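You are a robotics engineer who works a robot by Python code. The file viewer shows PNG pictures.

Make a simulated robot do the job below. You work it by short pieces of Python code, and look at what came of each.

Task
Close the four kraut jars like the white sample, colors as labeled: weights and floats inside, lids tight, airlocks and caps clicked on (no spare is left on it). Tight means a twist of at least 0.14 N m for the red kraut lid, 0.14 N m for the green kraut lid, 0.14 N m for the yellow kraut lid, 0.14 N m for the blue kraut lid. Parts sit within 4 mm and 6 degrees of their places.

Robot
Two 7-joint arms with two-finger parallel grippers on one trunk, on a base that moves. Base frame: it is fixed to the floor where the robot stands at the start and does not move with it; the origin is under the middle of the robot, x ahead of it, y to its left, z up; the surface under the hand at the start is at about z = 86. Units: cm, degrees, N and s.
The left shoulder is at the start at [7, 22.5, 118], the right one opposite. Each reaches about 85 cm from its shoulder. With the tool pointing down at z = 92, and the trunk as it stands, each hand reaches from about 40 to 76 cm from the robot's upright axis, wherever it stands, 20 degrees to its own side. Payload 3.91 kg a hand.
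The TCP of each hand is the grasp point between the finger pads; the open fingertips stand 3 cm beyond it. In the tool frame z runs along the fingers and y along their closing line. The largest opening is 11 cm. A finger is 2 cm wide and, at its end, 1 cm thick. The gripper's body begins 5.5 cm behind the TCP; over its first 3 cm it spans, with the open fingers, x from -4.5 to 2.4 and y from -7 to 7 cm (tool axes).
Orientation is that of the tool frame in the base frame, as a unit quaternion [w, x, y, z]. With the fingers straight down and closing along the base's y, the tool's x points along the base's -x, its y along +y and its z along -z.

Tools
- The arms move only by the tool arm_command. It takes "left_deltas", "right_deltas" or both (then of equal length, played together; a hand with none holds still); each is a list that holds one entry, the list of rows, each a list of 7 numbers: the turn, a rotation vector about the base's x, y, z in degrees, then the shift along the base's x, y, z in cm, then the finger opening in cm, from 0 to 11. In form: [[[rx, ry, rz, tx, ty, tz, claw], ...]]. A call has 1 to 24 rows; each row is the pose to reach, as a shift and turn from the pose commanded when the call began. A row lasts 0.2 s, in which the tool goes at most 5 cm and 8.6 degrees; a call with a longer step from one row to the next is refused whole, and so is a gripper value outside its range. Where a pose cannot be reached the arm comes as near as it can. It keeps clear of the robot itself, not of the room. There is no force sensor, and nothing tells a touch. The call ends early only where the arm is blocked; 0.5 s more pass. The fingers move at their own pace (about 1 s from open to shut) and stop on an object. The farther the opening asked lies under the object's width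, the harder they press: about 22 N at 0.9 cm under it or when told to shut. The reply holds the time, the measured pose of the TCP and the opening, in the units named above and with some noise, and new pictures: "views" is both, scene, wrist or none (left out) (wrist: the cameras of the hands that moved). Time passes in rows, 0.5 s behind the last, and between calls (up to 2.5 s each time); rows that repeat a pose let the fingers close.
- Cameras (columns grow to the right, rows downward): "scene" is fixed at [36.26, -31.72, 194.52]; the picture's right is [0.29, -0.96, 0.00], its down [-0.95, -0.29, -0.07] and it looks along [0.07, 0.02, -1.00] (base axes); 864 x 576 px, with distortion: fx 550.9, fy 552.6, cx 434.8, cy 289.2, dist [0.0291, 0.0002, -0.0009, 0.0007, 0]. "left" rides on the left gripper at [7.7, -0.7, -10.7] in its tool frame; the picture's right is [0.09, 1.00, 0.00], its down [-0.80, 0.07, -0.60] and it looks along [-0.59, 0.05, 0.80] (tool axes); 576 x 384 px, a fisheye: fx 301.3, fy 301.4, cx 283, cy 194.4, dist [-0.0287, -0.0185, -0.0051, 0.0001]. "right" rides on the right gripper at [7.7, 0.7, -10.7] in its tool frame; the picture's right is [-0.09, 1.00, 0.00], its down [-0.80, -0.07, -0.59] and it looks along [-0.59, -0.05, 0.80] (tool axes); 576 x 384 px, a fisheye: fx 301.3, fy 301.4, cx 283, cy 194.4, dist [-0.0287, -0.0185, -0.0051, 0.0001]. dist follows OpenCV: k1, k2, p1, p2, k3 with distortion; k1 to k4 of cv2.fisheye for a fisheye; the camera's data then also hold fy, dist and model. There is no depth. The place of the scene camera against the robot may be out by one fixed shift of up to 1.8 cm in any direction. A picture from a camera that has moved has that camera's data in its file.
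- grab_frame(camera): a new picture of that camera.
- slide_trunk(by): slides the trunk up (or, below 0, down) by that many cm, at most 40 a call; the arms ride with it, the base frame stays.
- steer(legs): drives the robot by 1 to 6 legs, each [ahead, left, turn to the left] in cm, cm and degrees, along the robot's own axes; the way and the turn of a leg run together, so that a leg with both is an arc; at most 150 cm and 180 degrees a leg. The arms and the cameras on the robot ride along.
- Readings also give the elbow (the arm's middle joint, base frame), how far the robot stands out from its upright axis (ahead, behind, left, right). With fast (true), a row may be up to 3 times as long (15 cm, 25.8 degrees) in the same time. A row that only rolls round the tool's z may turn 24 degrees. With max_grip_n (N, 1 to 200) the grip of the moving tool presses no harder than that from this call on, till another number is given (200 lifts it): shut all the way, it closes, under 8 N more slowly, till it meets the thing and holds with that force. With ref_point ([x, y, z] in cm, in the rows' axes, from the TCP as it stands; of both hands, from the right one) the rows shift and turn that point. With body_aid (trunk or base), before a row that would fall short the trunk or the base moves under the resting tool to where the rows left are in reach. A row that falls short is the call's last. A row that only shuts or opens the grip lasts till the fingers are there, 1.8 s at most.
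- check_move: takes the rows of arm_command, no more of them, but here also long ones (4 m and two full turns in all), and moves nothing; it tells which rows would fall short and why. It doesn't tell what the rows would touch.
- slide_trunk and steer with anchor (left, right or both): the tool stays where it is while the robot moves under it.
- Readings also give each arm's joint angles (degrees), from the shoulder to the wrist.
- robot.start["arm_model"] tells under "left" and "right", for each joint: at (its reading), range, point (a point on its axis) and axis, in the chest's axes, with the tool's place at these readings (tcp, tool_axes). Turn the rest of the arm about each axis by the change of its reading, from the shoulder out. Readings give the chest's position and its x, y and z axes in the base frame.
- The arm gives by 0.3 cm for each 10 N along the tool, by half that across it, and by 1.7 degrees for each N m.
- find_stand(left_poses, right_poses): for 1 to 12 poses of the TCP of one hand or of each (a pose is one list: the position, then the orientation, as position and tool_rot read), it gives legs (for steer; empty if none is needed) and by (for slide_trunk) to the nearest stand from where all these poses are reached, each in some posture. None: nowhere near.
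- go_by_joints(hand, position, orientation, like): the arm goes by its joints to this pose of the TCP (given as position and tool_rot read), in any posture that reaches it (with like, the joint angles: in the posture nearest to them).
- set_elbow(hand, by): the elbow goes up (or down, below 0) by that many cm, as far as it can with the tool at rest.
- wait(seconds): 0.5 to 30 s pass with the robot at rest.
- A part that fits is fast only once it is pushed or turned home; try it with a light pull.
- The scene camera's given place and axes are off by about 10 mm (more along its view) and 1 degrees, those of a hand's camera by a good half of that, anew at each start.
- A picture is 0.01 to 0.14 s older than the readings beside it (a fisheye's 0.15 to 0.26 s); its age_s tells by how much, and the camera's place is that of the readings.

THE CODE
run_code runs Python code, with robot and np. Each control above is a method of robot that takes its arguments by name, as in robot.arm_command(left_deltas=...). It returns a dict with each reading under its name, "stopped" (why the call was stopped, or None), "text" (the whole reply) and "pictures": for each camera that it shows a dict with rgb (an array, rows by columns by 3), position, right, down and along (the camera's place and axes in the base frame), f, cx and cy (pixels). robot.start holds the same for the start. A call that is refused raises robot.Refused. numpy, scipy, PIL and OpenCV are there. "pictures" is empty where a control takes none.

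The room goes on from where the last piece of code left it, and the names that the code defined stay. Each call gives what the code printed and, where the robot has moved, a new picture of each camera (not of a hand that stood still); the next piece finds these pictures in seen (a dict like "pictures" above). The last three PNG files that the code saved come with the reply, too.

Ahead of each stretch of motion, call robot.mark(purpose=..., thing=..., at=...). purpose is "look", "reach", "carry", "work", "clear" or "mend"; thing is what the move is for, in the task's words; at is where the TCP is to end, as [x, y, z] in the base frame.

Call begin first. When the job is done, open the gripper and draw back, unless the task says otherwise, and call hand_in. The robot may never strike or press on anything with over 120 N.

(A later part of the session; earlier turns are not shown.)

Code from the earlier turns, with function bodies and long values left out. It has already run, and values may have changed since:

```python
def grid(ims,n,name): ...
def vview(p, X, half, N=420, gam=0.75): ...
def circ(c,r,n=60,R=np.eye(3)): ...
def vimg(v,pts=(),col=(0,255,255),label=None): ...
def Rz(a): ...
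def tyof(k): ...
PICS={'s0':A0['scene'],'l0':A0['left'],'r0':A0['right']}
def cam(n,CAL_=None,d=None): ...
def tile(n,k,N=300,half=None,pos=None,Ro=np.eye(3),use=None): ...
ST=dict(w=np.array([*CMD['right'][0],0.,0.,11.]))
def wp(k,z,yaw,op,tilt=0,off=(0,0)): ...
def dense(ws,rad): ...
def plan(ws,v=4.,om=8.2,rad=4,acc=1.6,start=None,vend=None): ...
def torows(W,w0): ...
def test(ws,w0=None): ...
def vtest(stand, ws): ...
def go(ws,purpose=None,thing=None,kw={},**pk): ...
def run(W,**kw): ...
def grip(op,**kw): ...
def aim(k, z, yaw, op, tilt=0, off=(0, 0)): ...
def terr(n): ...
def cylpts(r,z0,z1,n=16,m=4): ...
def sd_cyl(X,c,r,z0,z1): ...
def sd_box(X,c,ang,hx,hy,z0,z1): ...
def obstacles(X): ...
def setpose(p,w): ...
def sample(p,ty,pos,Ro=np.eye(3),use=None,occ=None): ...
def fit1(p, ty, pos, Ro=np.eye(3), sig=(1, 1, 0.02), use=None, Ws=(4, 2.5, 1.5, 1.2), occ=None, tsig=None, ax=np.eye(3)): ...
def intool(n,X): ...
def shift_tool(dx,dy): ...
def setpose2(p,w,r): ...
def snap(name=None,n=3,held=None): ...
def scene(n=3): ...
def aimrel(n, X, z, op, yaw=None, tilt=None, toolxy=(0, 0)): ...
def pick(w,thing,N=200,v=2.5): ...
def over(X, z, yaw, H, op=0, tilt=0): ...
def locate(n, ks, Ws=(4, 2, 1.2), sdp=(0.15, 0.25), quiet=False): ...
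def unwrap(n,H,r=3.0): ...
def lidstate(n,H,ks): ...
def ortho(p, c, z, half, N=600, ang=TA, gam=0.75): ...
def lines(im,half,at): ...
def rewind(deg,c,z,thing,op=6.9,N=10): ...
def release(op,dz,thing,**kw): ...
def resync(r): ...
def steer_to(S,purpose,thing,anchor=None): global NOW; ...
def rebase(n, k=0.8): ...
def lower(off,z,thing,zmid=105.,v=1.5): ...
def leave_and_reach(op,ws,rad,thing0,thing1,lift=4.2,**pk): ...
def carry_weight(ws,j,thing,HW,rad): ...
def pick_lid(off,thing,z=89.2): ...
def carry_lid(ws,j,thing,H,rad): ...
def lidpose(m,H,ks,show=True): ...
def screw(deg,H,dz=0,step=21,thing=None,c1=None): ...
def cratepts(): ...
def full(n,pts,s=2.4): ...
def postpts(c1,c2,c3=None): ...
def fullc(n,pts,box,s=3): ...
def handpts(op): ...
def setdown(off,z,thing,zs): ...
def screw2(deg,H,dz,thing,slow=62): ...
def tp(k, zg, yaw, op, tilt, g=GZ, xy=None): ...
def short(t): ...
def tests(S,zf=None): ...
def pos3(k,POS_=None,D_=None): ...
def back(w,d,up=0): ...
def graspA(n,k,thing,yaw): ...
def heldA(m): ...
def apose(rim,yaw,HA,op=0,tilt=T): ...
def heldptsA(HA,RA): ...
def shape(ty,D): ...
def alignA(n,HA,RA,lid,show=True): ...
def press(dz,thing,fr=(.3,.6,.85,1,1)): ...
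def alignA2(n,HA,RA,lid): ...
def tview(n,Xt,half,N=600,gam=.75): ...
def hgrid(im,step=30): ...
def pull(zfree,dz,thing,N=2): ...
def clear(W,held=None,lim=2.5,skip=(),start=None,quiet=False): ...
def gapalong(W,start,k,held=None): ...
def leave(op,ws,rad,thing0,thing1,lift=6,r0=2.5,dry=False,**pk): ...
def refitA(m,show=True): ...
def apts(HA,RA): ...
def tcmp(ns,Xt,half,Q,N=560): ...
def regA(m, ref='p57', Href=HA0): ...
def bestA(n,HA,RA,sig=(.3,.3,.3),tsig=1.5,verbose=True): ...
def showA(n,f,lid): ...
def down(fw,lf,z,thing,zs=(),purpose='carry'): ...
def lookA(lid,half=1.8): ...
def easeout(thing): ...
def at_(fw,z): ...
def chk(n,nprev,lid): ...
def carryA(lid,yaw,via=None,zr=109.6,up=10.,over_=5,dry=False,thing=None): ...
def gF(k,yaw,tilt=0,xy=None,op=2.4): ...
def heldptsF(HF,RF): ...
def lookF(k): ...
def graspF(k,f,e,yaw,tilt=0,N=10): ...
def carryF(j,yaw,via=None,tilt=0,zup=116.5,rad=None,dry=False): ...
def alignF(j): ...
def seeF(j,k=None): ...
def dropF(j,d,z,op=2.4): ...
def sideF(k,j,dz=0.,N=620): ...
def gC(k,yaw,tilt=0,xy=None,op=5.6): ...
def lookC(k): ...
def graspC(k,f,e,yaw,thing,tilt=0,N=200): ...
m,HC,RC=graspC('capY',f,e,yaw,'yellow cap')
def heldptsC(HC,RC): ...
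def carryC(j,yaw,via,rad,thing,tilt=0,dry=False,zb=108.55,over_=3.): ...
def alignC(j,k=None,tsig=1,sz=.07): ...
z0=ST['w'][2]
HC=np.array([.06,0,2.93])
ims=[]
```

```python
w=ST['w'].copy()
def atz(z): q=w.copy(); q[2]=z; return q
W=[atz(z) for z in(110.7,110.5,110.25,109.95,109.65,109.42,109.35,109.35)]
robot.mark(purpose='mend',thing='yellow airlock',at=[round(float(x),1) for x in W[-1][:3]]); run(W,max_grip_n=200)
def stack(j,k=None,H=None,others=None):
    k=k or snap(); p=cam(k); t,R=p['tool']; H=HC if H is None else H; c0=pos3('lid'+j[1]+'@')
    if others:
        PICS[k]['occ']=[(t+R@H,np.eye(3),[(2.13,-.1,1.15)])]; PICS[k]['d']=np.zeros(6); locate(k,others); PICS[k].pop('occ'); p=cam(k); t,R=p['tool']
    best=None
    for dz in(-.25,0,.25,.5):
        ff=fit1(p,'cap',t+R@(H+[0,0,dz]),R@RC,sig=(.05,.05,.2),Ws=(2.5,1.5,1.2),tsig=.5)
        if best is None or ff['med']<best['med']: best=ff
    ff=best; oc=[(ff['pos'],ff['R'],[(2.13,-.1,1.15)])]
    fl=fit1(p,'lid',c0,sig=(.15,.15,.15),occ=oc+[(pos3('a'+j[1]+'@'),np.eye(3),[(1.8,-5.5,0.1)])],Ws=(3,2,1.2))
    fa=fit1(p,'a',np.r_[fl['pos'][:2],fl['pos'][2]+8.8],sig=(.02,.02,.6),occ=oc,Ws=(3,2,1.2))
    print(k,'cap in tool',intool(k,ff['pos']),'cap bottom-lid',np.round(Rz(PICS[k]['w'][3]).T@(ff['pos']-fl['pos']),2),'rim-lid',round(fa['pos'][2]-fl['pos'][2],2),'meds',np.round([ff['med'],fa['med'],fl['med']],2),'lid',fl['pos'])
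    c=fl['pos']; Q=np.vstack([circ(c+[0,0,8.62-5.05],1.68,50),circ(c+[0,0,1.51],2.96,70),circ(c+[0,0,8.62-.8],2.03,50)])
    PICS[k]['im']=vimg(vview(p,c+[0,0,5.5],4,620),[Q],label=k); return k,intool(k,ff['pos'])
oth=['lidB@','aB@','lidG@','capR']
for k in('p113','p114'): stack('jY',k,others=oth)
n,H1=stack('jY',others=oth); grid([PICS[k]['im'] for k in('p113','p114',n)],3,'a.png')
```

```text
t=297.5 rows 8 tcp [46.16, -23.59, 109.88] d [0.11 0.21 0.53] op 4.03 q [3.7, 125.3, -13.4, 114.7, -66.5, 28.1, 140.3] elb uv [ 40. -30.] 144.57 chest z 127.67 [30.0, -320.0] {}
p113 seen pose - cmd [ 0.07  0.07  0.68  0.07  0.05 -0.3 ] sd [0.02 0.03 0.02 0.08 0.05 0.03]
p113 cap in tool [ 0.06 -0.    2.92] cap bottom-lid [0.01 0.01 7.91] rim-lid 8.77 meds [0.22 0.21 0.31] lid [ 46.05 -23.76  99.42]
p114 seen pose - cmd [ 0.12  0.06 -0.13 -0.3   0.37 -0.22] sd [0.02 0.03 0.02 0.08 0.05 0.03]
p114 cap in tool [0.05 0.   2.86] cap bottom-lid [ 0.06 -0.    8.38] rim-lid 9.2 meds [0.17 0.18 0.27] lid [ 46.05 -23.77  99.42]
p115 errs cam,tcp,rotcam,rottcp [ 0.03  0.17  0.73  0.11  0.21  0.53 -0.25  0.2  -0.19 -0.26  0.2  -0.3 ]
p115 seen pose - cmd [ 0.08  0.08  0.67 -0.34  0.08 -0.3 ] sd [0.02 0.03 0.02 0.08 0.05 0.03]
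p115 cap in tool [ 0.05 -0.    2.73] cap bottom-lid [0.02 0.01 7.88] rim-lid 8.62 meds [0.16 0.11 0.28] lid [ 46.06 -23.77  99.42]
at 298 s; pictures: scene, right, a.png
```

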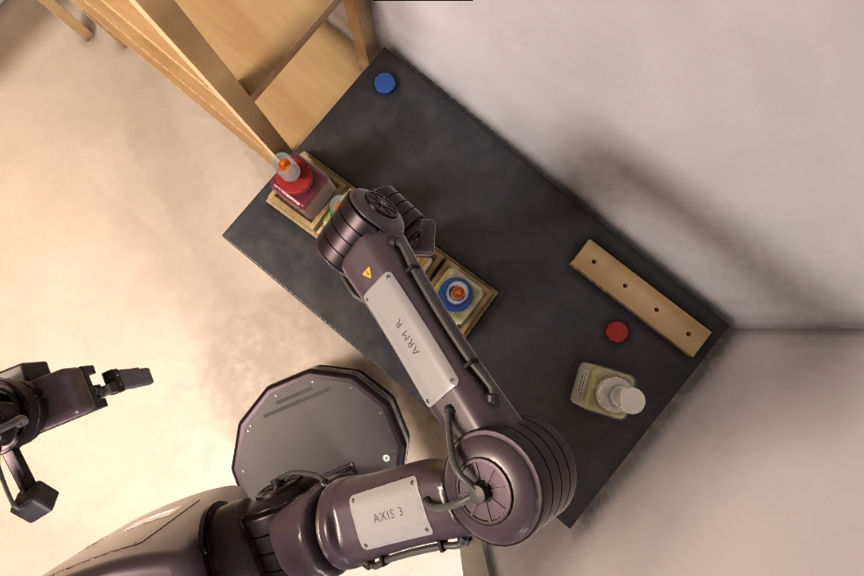

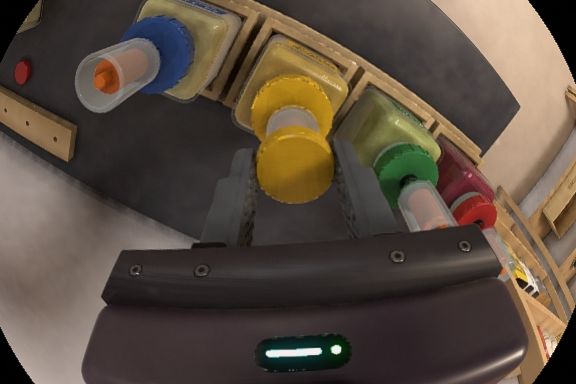

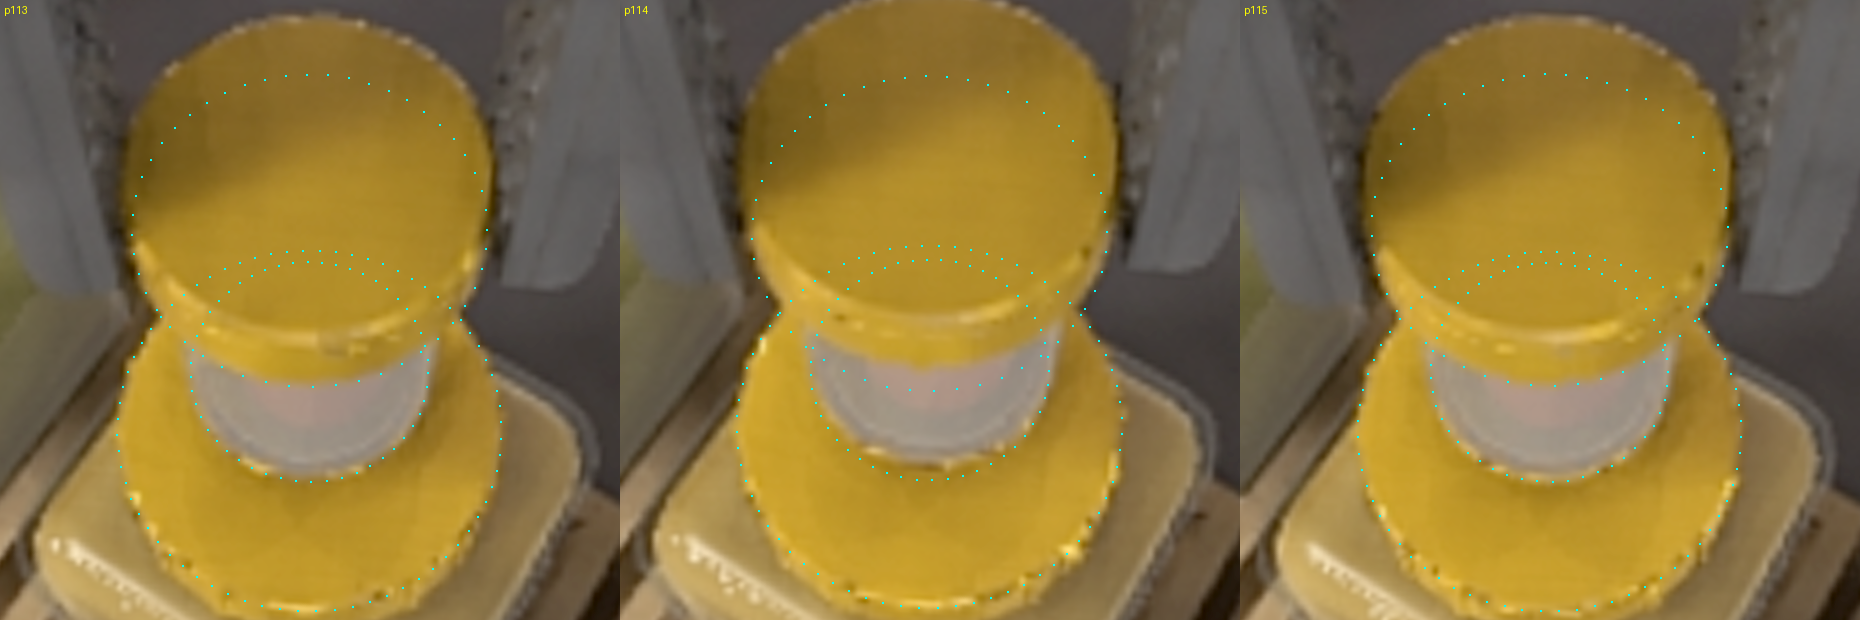

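```python
def pull2(zfree,dz,thing,N=2):
    w=ST['w'].copy(); a=w.copy(); a[2]=zfree; b=a.copy(); b[2]+=dz
    robot.mark(purpose='work',thing=thing,at=[round(float(x),1) for x in b[:3]])
    run([(w+a)/2,a],max_grip_n=N)
    return run([a+(b-a)*x for x in (.1,.3,.55,.8,1)])
HC=H1.copy(); pull2(109.93,.65,'yellow cap',2); n0=n
n,H2=stack('jY',others=oth); grid([PICS[k]['im'] for k in(n0,n)],2,'a.png')
```

```text
t=298.4 rows 2 tcp [46.15, -23.73, 109.78] d [ 0.1   0.07 -0.15] op 4.09 q [4.4, 125.3, -14.0, 115.1, -66.4, 28.1, 139.9] elb uv [ 40. -30.] 144.69 chest z 127.73 [30.0, -320.0] {}
t=299.6 rows 5 tcp [46.16, -23.75, 110.37] d [ 0.11  0.05 -0.21] op 4.09 q [4.5, 125.8, -13.3, 114.9, -67.0, 28.9, 139.8] elb uv [ 39. -30.] 144.88 chest z 127.74 [30.0, -320.0] {}
p116 errs cam,tcp,rotcam,rottcp [ 0.11  0.18 -0.01  0.11  0.05 -0.21 -0.22  0.2   0.16 -0.13  0.1   0.06]
p116 seen pose - cmd [ 0.02  0.   -0.23 -0.29  0.17  0.14] sd [0.02 0.03 0.02 0.08 0.05 0.03]
p116 cap in tool [0.09 0.   3.42] cap bottom-lid [-0.09 -0.05  7.49] rim-lid 8.94 meds [0.19 0.28 0.28] lid [ 46.05 -23.77  99.44]
at 300 s; pictures: scene, right, a.png
```

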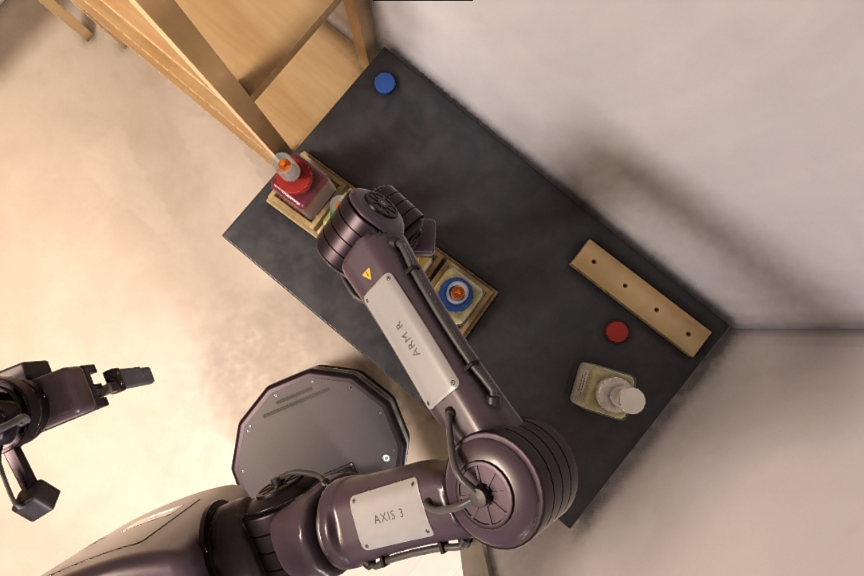

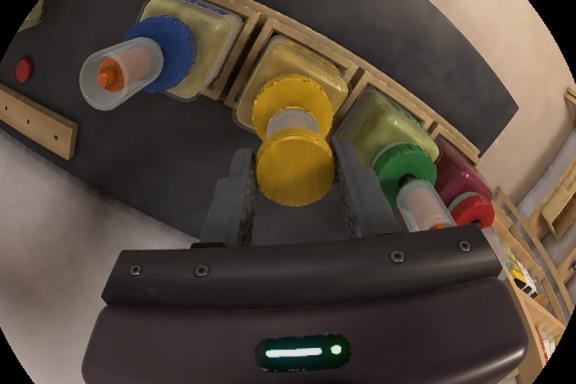

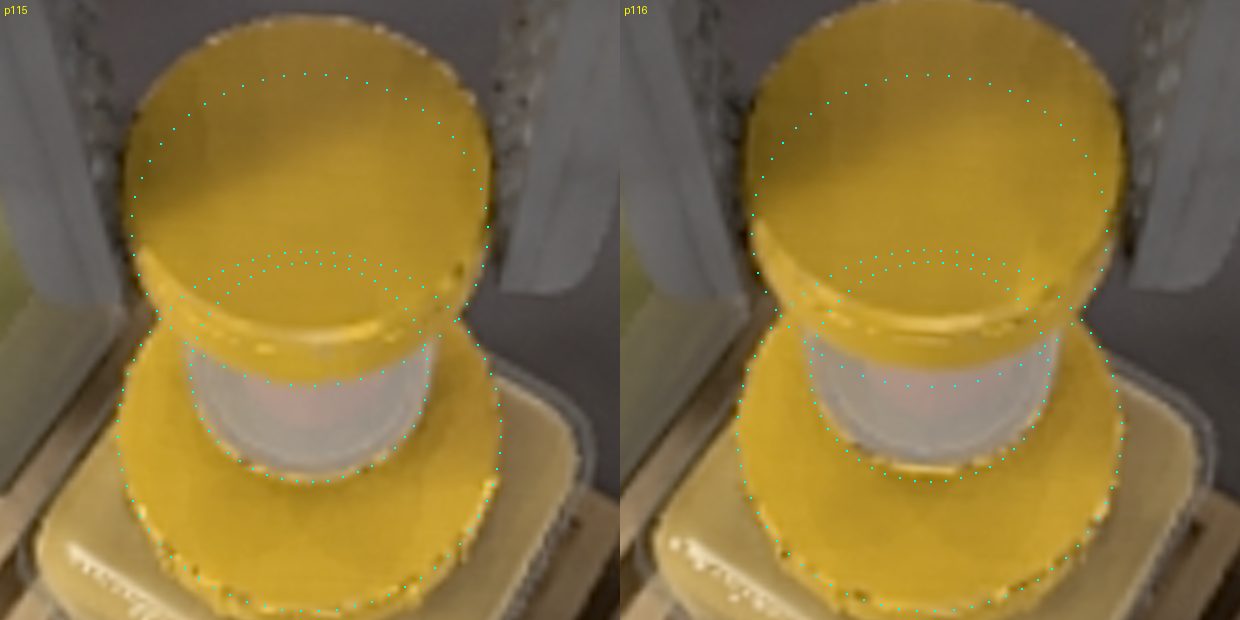

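```python
w=ST['w'].copy(); W=[atz(w[2]+x) for x in(.2,.5,.85,1.15,1.35,1.4)]
robot.mark(purpose='mend',thing='yellow airlock',at=[round(float(x),1) for x in W[-1][:3]]); run(W)
def stack(j,k=None,H=None,others=None,dzs=(-.25,0,.25,.5),za=8.8):
    k=k or snap(); p=cam(k); t,R=p['tool']; H=HC if H is None else H; c0=pos3('lid'+j[1]+'@')
    if others:
        PICS[k]['occ']=[(t+R@H,np.eye(3),[(2.13,-.1,1.15)])]; PICS[k]['d']=np.zeros(6); locate(k,others); PICS[k].pop('occ'); p=cam(k); t,R=p['tool']
    fs=[fit1(p,'cap',t+R@(H+[0,0,dz]),R@RC,sig=(.05,.05,.2),Ws=(2.5,1.5,1.2),tsig=.5) for dz in dzs]
    print([(np.round(intool(k,f['pos'])[[0,2]],2).tolist(),round(f['med'],2)) for f in fs])
    ff=min(fs,key=lambda f:f['med']+abs(intool(k,f['pos'])[0]-H[0])); oc=[(ff['pos'],ff['R'],[(2.13,-.1,1.15)])]
    fl=fit1(p,'lid',c0,sig=(.15,.15,.15),occ=oc+[(np.r_[c0[:2],ff['pos'][2]+.75],np.eye(3),[(1.8,-5.5,0.1)])],Ws=(3,2,1.2))
    fa=fit1(p,'a',np.r_[fl['pos'][:2],fl['pos'][2]+za] if za else ff['pos']+[0,0,.75],sig=(.02,.02,.6),occ=oc,Ws=(3,2,1.2))
    print(k,'cap in tool',intool(k,ff['pos']),'cap bottom-lid',np.round(Rz(PICS[k]['w'][3]).T@(ff['pos']-fl['pos']),2),'rim-lid',round(fa['pos'][2]-fl['pos'][2],2),'meds',np.round([ff['med'],fa['med'],fl['med']],2),'lid',fl['pos'])
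    c=fl['pos']; Q=np.vstack([circ(c+[0,0,8.62-5.05],1.68,50),circ(c+[0,0,1.51],2.96,70),circ(c+[0,0,7.88],2.03,50)])
    v=vview(p,c+[0,0,6],4.3,620); PICS[k]['im']=vimg(v,[Q],label=k); PICS[k]['im2']=vimg(v,[ff['X'],fa['X']],col=(255,0,255)); return k,intool(k,ff['pos'])
HC=np.array([.05,0,2.55]); stack('jY','p116',others=oth)
n,H3=stack('jY',others=oth,za=None); grid([PICS['p116']['im2'],PICS[n]['im'],PICS[n]['im2']],3,'a.png')
```

```text
t=300.9 rows 6 tcp [46.17, -23.76, 111.78] d [ 0.12  0.04 -0.2 ] op 4.09 q [5.3, 126.9, -12.5, 114.5, -68.3, 30.7, 139.3] elb uv [ 39. -30.] 145.31 chest z 127.74 [30.0, -320.0] {}
p116 seen pose - cmd [ 0.02  0.   -0.23 -0.29  0.17  0.14] sd [0.02 0.03 0.02 0.08 0.05 0.03]
[([0.06, 2.51], 0.21), ([0.05, 2.51], 0.2), ([0.05, 2.52], 0.19), ([0.04, 2.89], 0.44)]
p116 cap in tool [0.05 0.   2.52] cap bottom-lid [-0.04 -0.04  8.4 ] rim-lid 9.0 meds [0.19 0.18 0.28] lid [ 46.05 -23.77  99.43]
p117 errs cam,tcp,rotcam,rottcp [ 0.13  0.01 -0.05  0.12  0.04 -0.2  -0.27  0.24  0.07 -0.26  0.2   0.06]
p117 seen pose - cmd [ 0.07  0.05 -0.32 -0.29  0.22  0.11] sd [0.02 0.03 0.02 0.08 0.05 0.04]
[([0.06, 2.5], 0.17), ([0.06, 2.5], 0.17), ([0.06, 2.51], 0.19), ([0.03, 2.9], 0.45)]
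p117 cap in tool [0.06 0.01 2.5 ] cap bottom-lid [-0.02 -0.    9.75] rim-lid 10.46 meds [0.17 0.14 0.33] lid [ 46.07 -23.76  99.41]
at 301 s; pictures: scene, right, a.png
```

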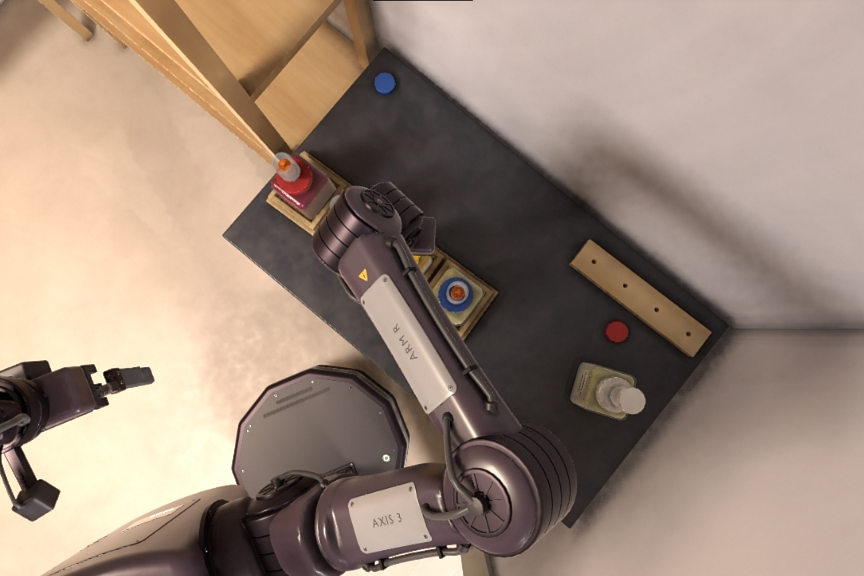

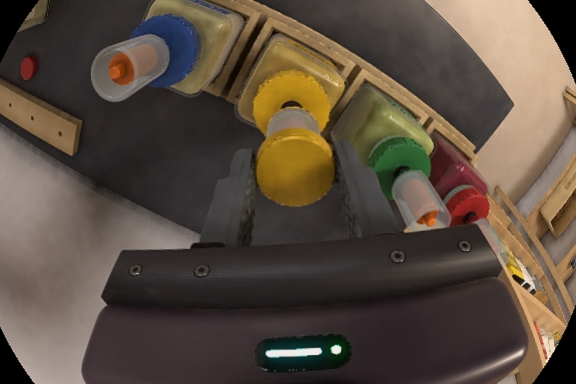

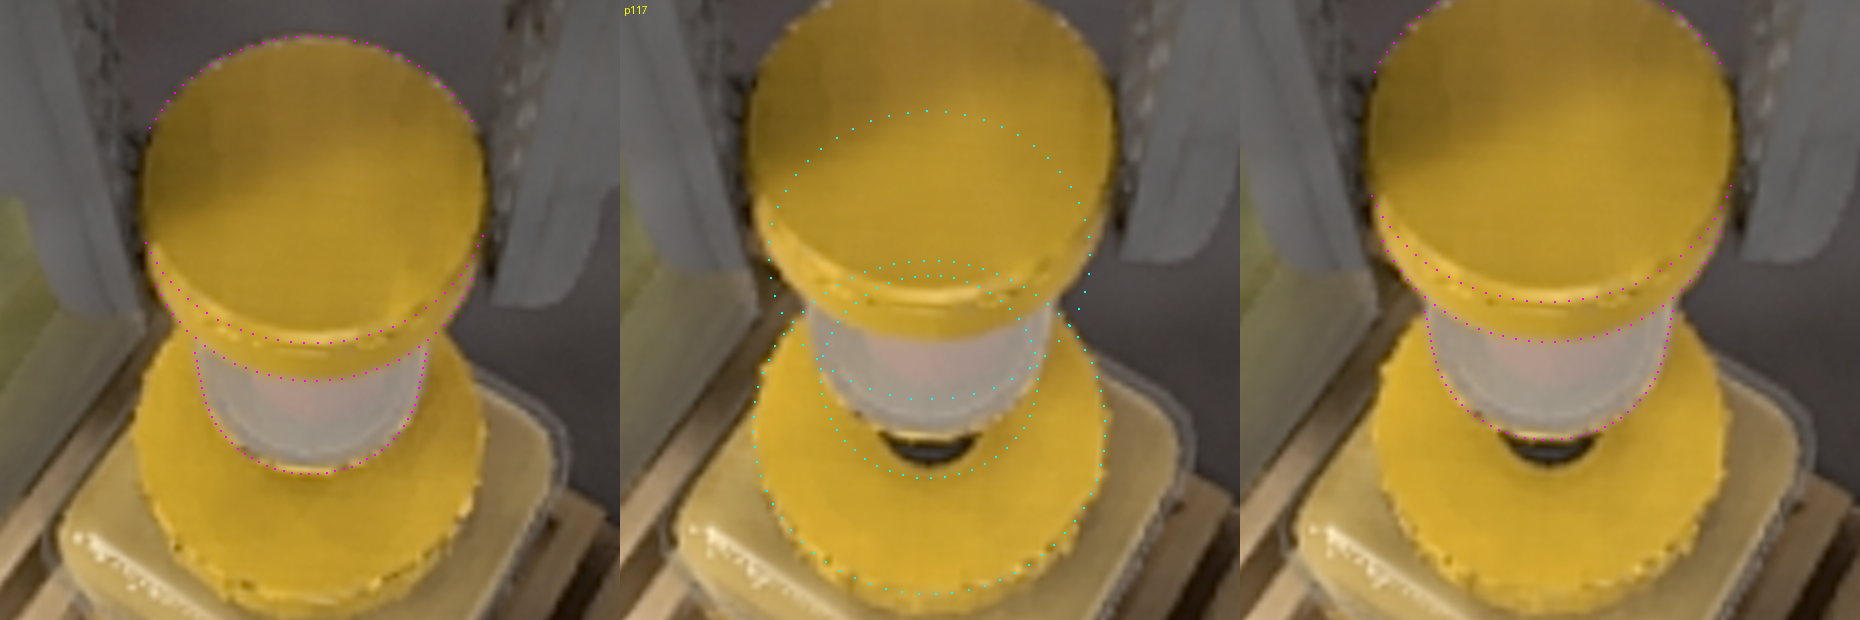

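```python
HC=H3.copy(); w=ST['w'].copy(); W=[atz(z) for z in(111.9,111.6,111.2,110.85,110.55,110.3,110.1)]
robot.mark(purpose='mend',thing='yellow airlock',at=[round(float(x),1) for x in W[-1][:3]]); run(W,max_grip_n=200)
n,H3=stack('jY',others=oth,za=None,dzs=(-.3,-.15,0,.15)); grid([PICS[n]['im'],PICS[n]['im2']],2,'a.png')
```

```text
t=302.6 rows 7 tcp [46.09, -23.72, 109.95] d [ 0.04  0.08 -0.15] op 4.02 q [4.6, 125.1, -13.6, 115.2, -67.1, 28.1, 140.0] elb uv [ 40. -30.] 144.13 chest z 127.74 [30.0, -320.0] {}
p118 errs cam,tcp,rotcam,rottcp [ 0.04 -0.06  0.04  0.04  0.08 -0.15 -0.24  0.25  0.07 -0.13  0.1   0.06]
p118 seen pose - cmd [-0.   -0.01  0.04 -0.27  0.22  0.17] sd [0.02 0.03 0.02 0.08 0.05 0.03]
[([0.06, 2.5], 0.21), ([0.06, 2.51], 0.17), ([0.05, 2.52], 0.19), ([0.05, 2.52], 0.18)]
p118 cap in tool [0.06 0.   2.51] cap bottom-lid [-0.07 -0.05  8.23] rim-lid 8.95 meds [0.17 0.16 0.33] lid [ 46.05 -23.78  99.41]
at 303 s; pictures: scene, right, a.png
```

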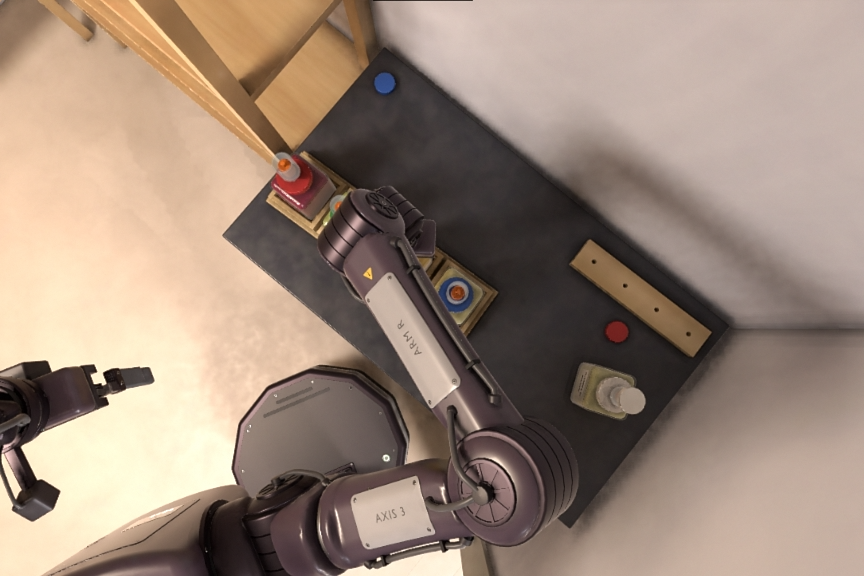

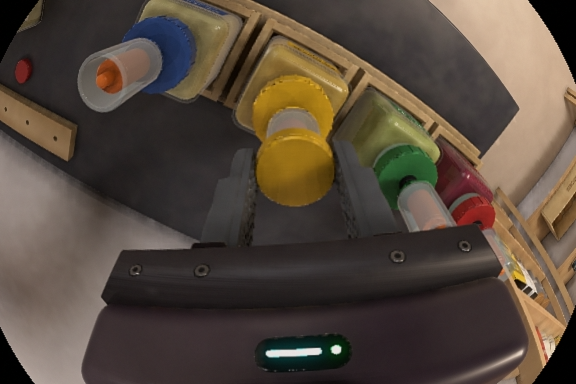

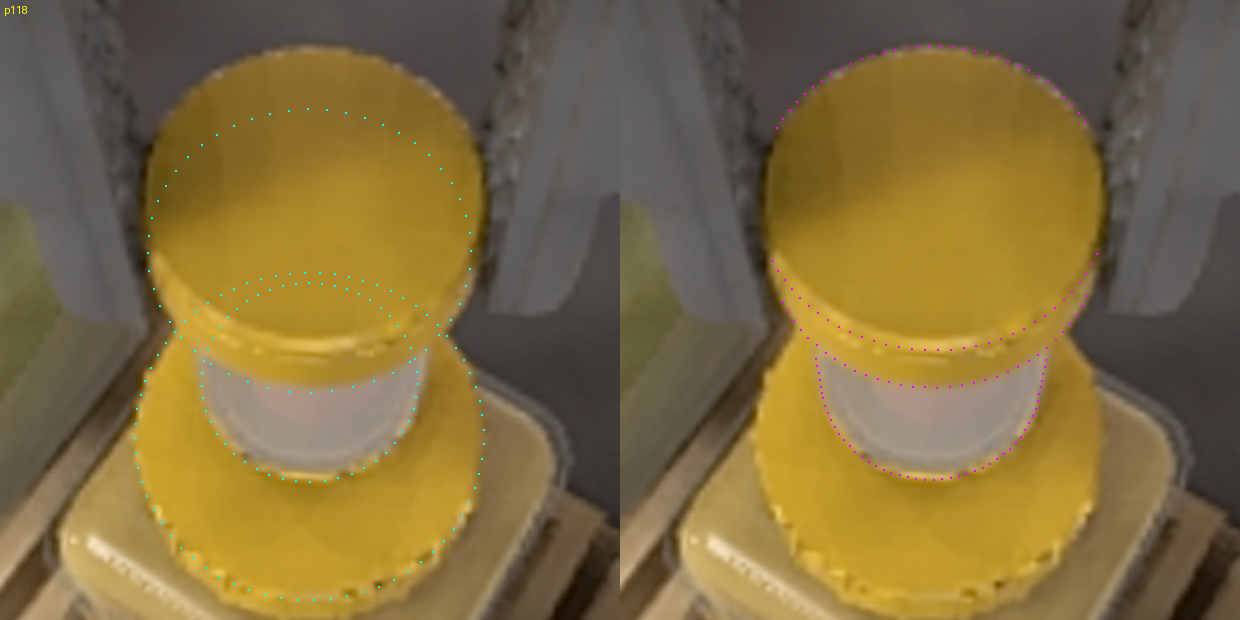

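```python
down(.03,.02,109.15,'yellow airlock',zs=[109.85,109.55,109.3,109.15],purpose='work')
n0,H1=stack('jY',others=oth,za=None,dzs=(-.4,-.25,-.1,0)); HC=H1.copy(); zf=cam(n0)['tool'][0][2]; print(zf)
def pull2(zfree,dz,thing,N=2):
    w=ST['w'].copy(); a=w.copy(); a[2]=zfree; b=a.copy(); b[2]+=dz
    robot.mark(purpose='work',thing=thing,at=[round(float(x),1) for x in b[:3]])
    run([w+(a-w)*.6,a]); run([a],max_grip_n=N)
    return run([a+(b-a)*x for x in (.1,.3,.55,.8,1)])
pull2(zf-.02,.6,'yellow airlock',2)
n,H2=stack('jY',others=oth,dzs=(-.2,0,.2,.4,.6)); grid([PICS[n0]['im'],PICS[n]['im'],PICS[n]['im2']],3,'a.png')
```

```text
t=303.7 rows 5 tcp [46.18, -23.72, 109.69] d [0.1  0.05 0.54] op 4.02 q [4.1, 124.7, -13.6, 114.9, -66.8, 27.5, 140.0] elb uv [ 40. -30.] 144.05 chest z 127.69 [30.0, -320.0] {}
p119 errs cam,tcp,rotcam,rottcp [-0.01  0.12  0.78  0.1   0.05  0.54 -0.18  0.1   0.06 -0.13  0.1   0.06]
p119 seen pose - cmd [-0.    0.06  0.63 -0.26 -0.03  0.1 ] sd [0.02 0.03 0.02 0.08 0.05 0.03]
[([0.06, 2.13], 0.35), ([0.04, 2.5], 0.2), ([0.04, 2.51], 0.2), ([0.04, 2.51], 0.2)]
p119 cap in tool [ 0.04 -0.    2.5 ] cap bottom-lid [-0.02  0.02  7.88] rim-lid 8.62 meds [0.2  0.24 0.31] lid [ 46.06 -23.75  99.39]
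109.77563126961628
t=304.4 rows 2 tcp [46.19, -23.72, 109.7] d [ 0.11  0.05 -0.06] op 4.02 q [4.2, 124.8, -13.6, 115.0, -66.9, 27.7, 139.9] elb uv [ 40. -30.] 144.05 chest z 127.87 [30.0, -320.0] {}
t=305.1 rows 1 tcp [46.03, -23.71, 109.68] d [-0.05  0.06 -0.08] op 4.05 q [4.5, 124.7, -13.8, 115.1, -66.9, 27.7, 139.9] elb uv [ 40. -30.] 144.55 chest z 127.88 [30.0, -320.0] {}
t=306.3 rows 5 tcp [46.09, -23.76, 110.33] d [ 0.01  0.01 -0.03] op 4.06 q [4.3, 125.8, -13.6, 115.0, -66.5, 28.7, 140.0] elb uv [ 40. -30.] 144.79 chest z 127.78 [30.0, -320.0] {}
p120 errs cam,tcp,rotcam,rottcp [-0.01 -0.02 -0.01  0.01  0.01 -0.03 -0.26  0.28  0.08 -0.14  0.21  0.06]
p120 seen pose - cmd [ 0.01 -0.06 -0.21 -0.13  0.32  0.17] sd [0.02 0.03 0.02 0.08 0.05 0.03]
[([0.05, 2.46], 0.21), ([0.05, 2.46], 0.21), ([0.05, 2.47], 0.22), ([0.07, 2.67], 0.44), ([0.02, 2.88], 0.49)]
p120 cap in tool [ 0.05 -0.    2.46] cap bottom-lid [-0.04 -0.03  8.22] rim-lid 8.79 meds [0.21 0.2  0.26] lid [ 46.05 -23.82  99.46]
at 306 s; pictures: scene, a.png
```

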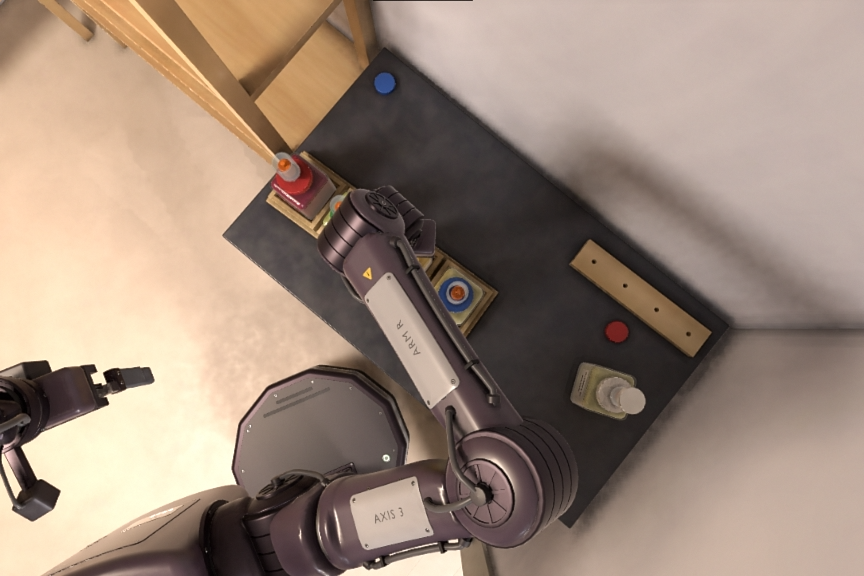

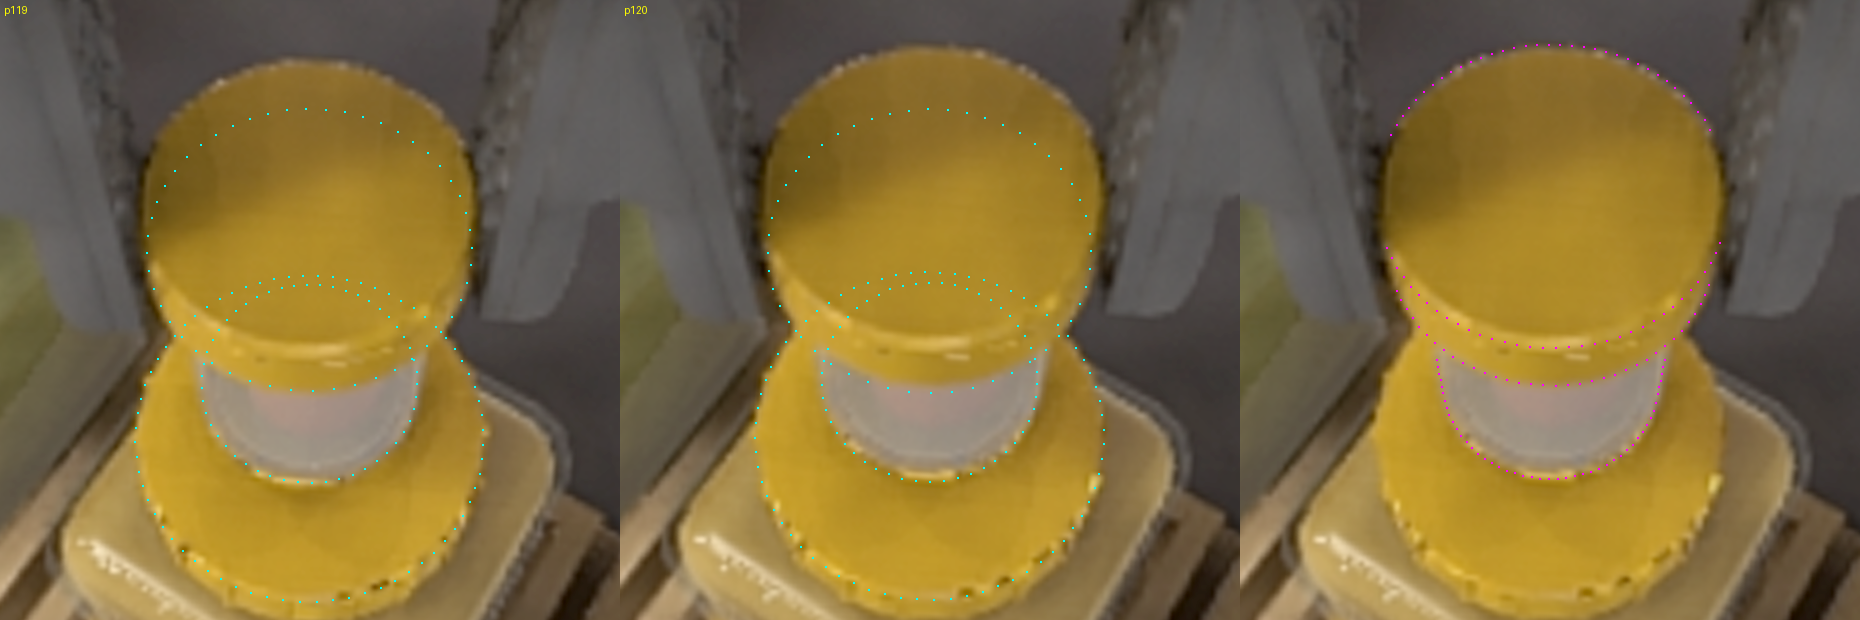

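```python
w=ST['w'].copy(); W=[atz(z) for z in(110.6,111.1,111.9,112.8,113.4,113.4,112.8,112.0,111.35,110.9,110.55,110.25,110.0,109.75,109.6)]
robot.mark(purpose='mend',thing='yellow airlock',at=[round(float(x),1) for x in W[-1][:3]]); run(W,max_grip_n=200)
HC=H2.copy(); n,H3=stack('jY',others=oth,za=None,dzs=(-.3,-.15,0,.15)); grid([PICS[n]['im'],PICS[n]['im2']],2,'a.png')
```

```text
t=309.5 rows 15 tcp [46.05, -23.66, 109.7] d [-0.03  0.11  0.1 ] op 4.0 q [3.8, 124.8, -13.4, 114.8, -66.9, 27.8, 139.9] elb uv [ 40. -30.] 144.45 chest z 127.8 [30.0, -320.0] {}
p121 errs cam,tcp,rotcam,rottcp [ 0.12 -0.06  0.25 -0.03  0.11  0.1  -0.26  0.39  0.13 -0.27  0.31  0.06]
p121 seen pose - cmd [ 0.02 -0.    0.23 -0.25  0.22  0.08] sd [0.02 0.03 0.02 0.08 0.05 0.03]
[([0.06, 2.45], 0.2), ([0.05, 2.46], 0.2), ([0.05, 2.46], 0.21), ([0.05, 2.47], 0.2)]
p121 cap in tool [ 0.05 -0.    2.47] cap bottom-lid [-0.03 -0.02  7.94] rim-lid 8.64 meds [0.2  0.15 0.25] lid [ 46.07 -23.78  99.42]
at 310 s; pictures: scene, right, a.png
```

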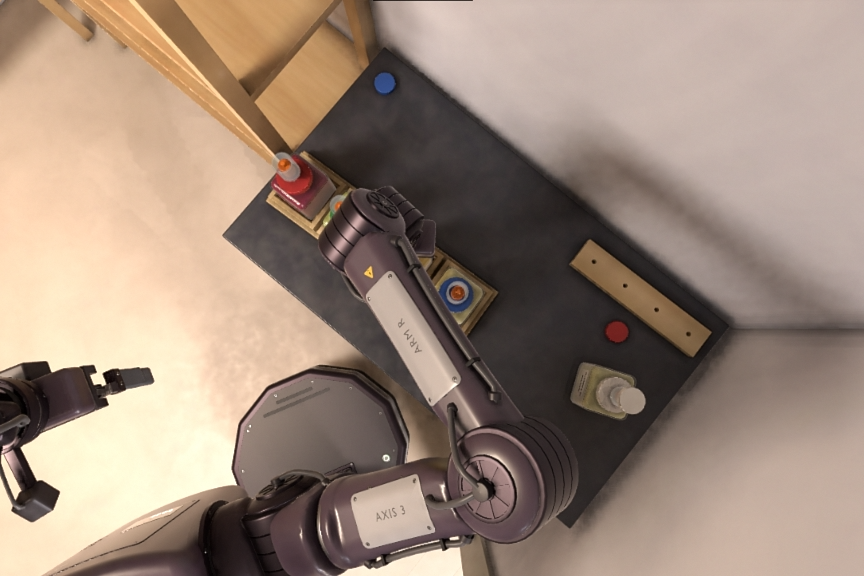

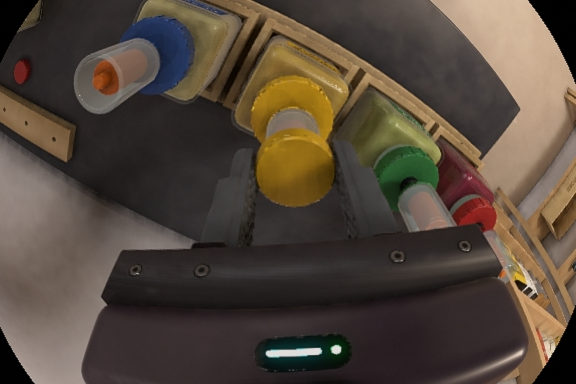

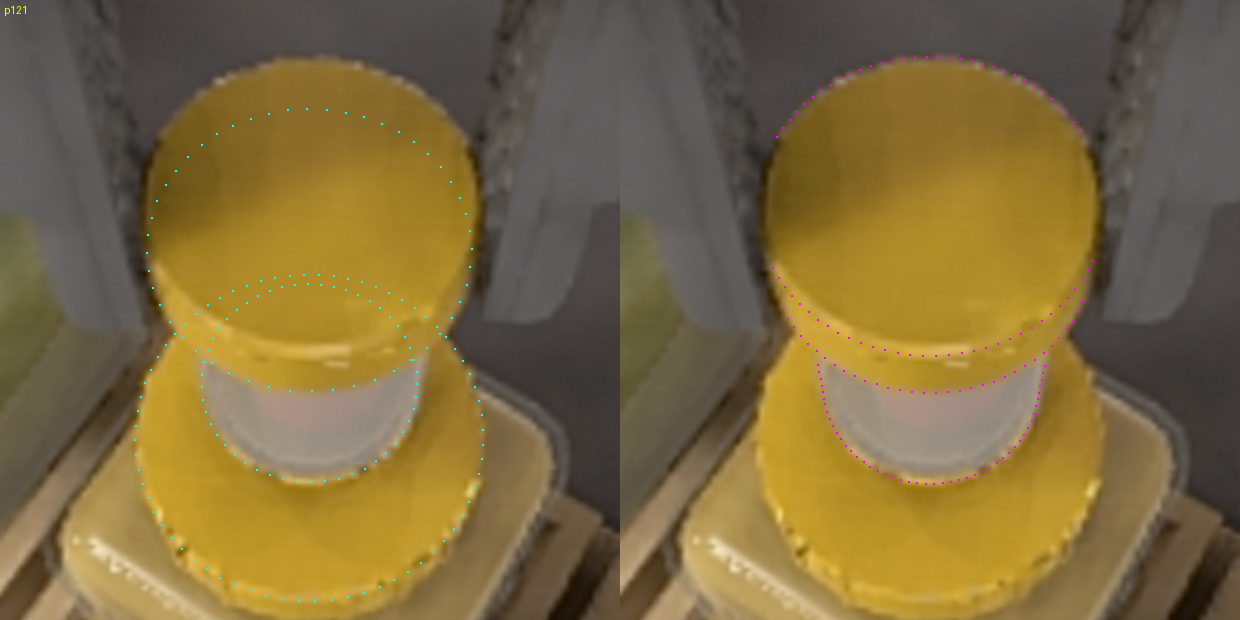

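```python
def toppress(thing,zc=111.4,dz=1.25,purpose='work'):
    w=ST['w'].copy()
    def q(z,op): x=w.copy(); x[2]=z; x[5]=op; return x
    z0=w[2]; robot.mark(purpose=purpose,thing=thing,at=[round(float(w[0]),1),round(float(w[1]),1),round(zc-dz,1)])
    run([q(z0,4.8),q(z0+.7,4.8),q(zc+.1,4.8),q(zc+.55,4.8),q(zc+.6,4.8),q(zc+.6,1.6)],max_grip_n=200)
    return run([q(z,1.6) for z in(zc+.3,zc,zc-.35*dz,zc-.65*dz,zc-.9*dz,zc-dz,zc-dz)])
toppress('yellow airlock',purpose='mend')
HC=np.array([.05,0,4.07]); n,H3=stack('jY',others=oth,dzs=(-.15,0,.15)); grid([PICS[n]['im'],PICS[n]['im2']],2,'a.png')
```

```text
t=312.0 rows 6 tcp [46.13, -23.61, 111.93] d [ 0.05  0.16 -0.07] op 1.61 q [5.0, 127.4, -12.4, 114.3, -68.0, 31.4, 139.3] elb uv [ 39. -30.] 145.42 chest z 127.45 [30.0, -320.0] {}
t=313.5 rows 7 tcp [46.21, -23.65, 111.36] d [0.13 0.12 1.21] op 1.61 q [4.5, 126.7, -12.4, 114.3, -67.6, 30.0, 139.6] elb uv [ 39. -30.] 145.09 chest z 127.54 [30.0, -320.0] {}
p122 errs cam,tcp,rotcam,rottcp [ 0.03  0.25  1.49  0.13  0.12  1.21 -0.28 -0.14  0.12 -0.33 -0.16  0.17]
p122 seen pose - cmd [ 0.03  0.16  1.26 -0.36 -0.16  0.11] sd [0.02 0.03 0.02 0.08 0.05 0.03]
[([0.08, 4.12], 0.21), ([0.07, 4.13], 0.2), ([0.07, 4.14], 0.19)]
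p122 cap in tool [ 0.07 -0.04  4.14] cap bottom-lid [0.05 0.06 7.84] rim-lid 8.63 meds [0.19 0.23 0.34] lid [ 46.04 -23.77  99.44]
at 314 s; pictures: scene, right, a.png
```

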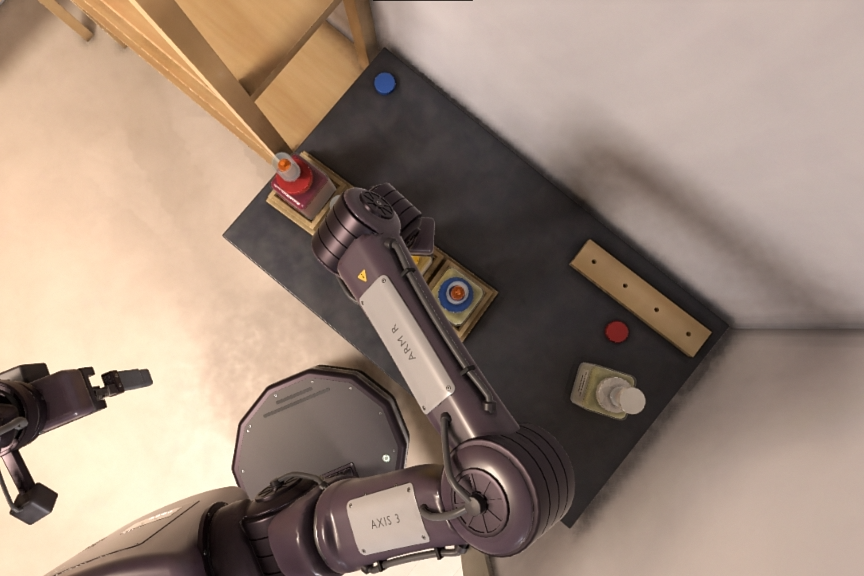

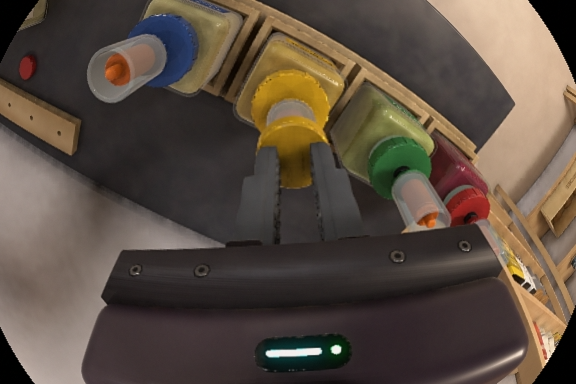

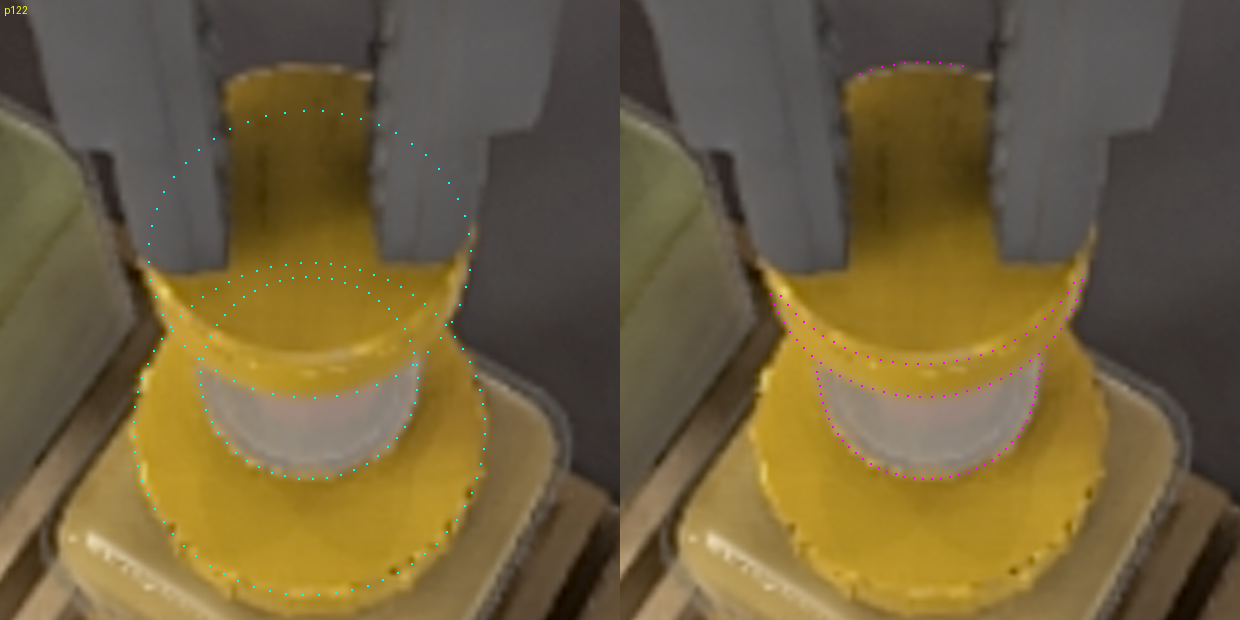

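```python
def toppull(thing,zc=111.4,N=2,dz=.6):
    w=ST['w'].copy()
    def q(z,op): x=w.copy(); x[2]=z; x[5]=op; return x
    robot.mark(purpose='work',thing=thing,at=[round(float(w[0]),1),round(float(w[1]),1),round(zc-1.2+dz,1)])
    run([q(zc-.6,1.6),q(zc+.05,1.6),q(zc+.4,1.6),q(zc+.4,4.7),q(zc,4.7),q(zc-.6,4.7),q(zc-1.1,4.7),q(zc-1.2,4.7)])
    run([q(zc-1.2,0)],max_grip_n=N); k=snap()
    run([q(zc-1.2+dz*x,0) for x in(.1,.3,.55,.8,1,1)]); return k
n0=toppull('yellow airlock'); HC=np.array([.05,0,2.9])
stack('jY',n0,others=oth,dzs=(-.15,0,.15)); n,H3=stack('jY',others=oth,dzs=(-.15,0,.2,.4,.6)); grid([PICS[n0]['im'],PICS[n]['im'],PICS[n]['im2']],3,'a.png')
```

```text
t=315.8 rows 8 tcp [46.21, -23.68, 110.06] d [ 0.13  0.09 -0.14] op 4.72 q [3.8, 125.4, -13.0, 114.7, -67.1, 28.6, 139.9] elb uv [ 40. -30.] 144.61 chest z 127.58 [30.0, -320.0] {}
t=318.1 rows 1 tcp [46.21, -23.72, 110.07] d [ 0.13  0.05 -0.13] op 4.1 q [4.1, 125.3, -13.2, 114.7, -67.2, 28.6, 139.8] elb uv [ 40. -30.] 144.49 chest z 127.58 [30.0, -320.0] {}
p123 errs cam,tcp,rotcam,rottcp [ 0.01  0.14  0.02  0.13  0.05 -0.13 -0.16  0.55 -0.09 -0.06  0.45  0.06]
t=319.6 rows 6 tcp [46.2, -23.74, 110.64] d [ 0.12  0.03 -0.16] op 4.1 q [4.6, 125.8, -12.9, 114.5, -67.7, 29.4, 139.5] elb uv [ 40. -30.] 144.81 chest z 127.58 [30.0, -320.0] {}
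p123 seen pose - cmd [ 0.13  0.05 -0.12 -0.25  0.41  0.03] sd [0.02 0.03 0.02 0.08 0.04 0.03]
[([0.06, 2.75], 0.23), ([0.06, 2.75], 0.2), ([0.06, 2.76], 0.21)]
p123 cap in tool [ 0.06 -0.    2.75] cap bottom-lid [ 0.06 -0.01  7.9 ] rim-lid 8.73 meds [0.2  0.17 0.24] lid [ 46.07 -23.76  99.43]
p124 errs cam,tcp,rotcam,rottcp [ 0.19 -0.07  0.01  0.12  0.03 -0.16 -0.22  0.46  0.08 -0.06  0.45  0.06]
p124 seen pose - cmd [ 0.07  0.03 -0.17 -0.19  0.4   0.08] sd [0.02 0.03 0.02 0.08 0.05 0.03]
[([0.06, 2.74], 0.19), ([0.06, 2.75], 0.2), ([0.06, 2.75], 0.21), ([0.04, 3.19], 0.33), ([0.07, 3.74], 0.19)]
p124 cap in tool [ 0.06 -0.    2.74] cap bottom-lid [0.01 0.01 8.43] rim-lid 9.13 meds [0.19 0.13 0.24] lid [ 46.06 -23.78  99.46]
at 320 s; pictures: scene, right, a.png
```

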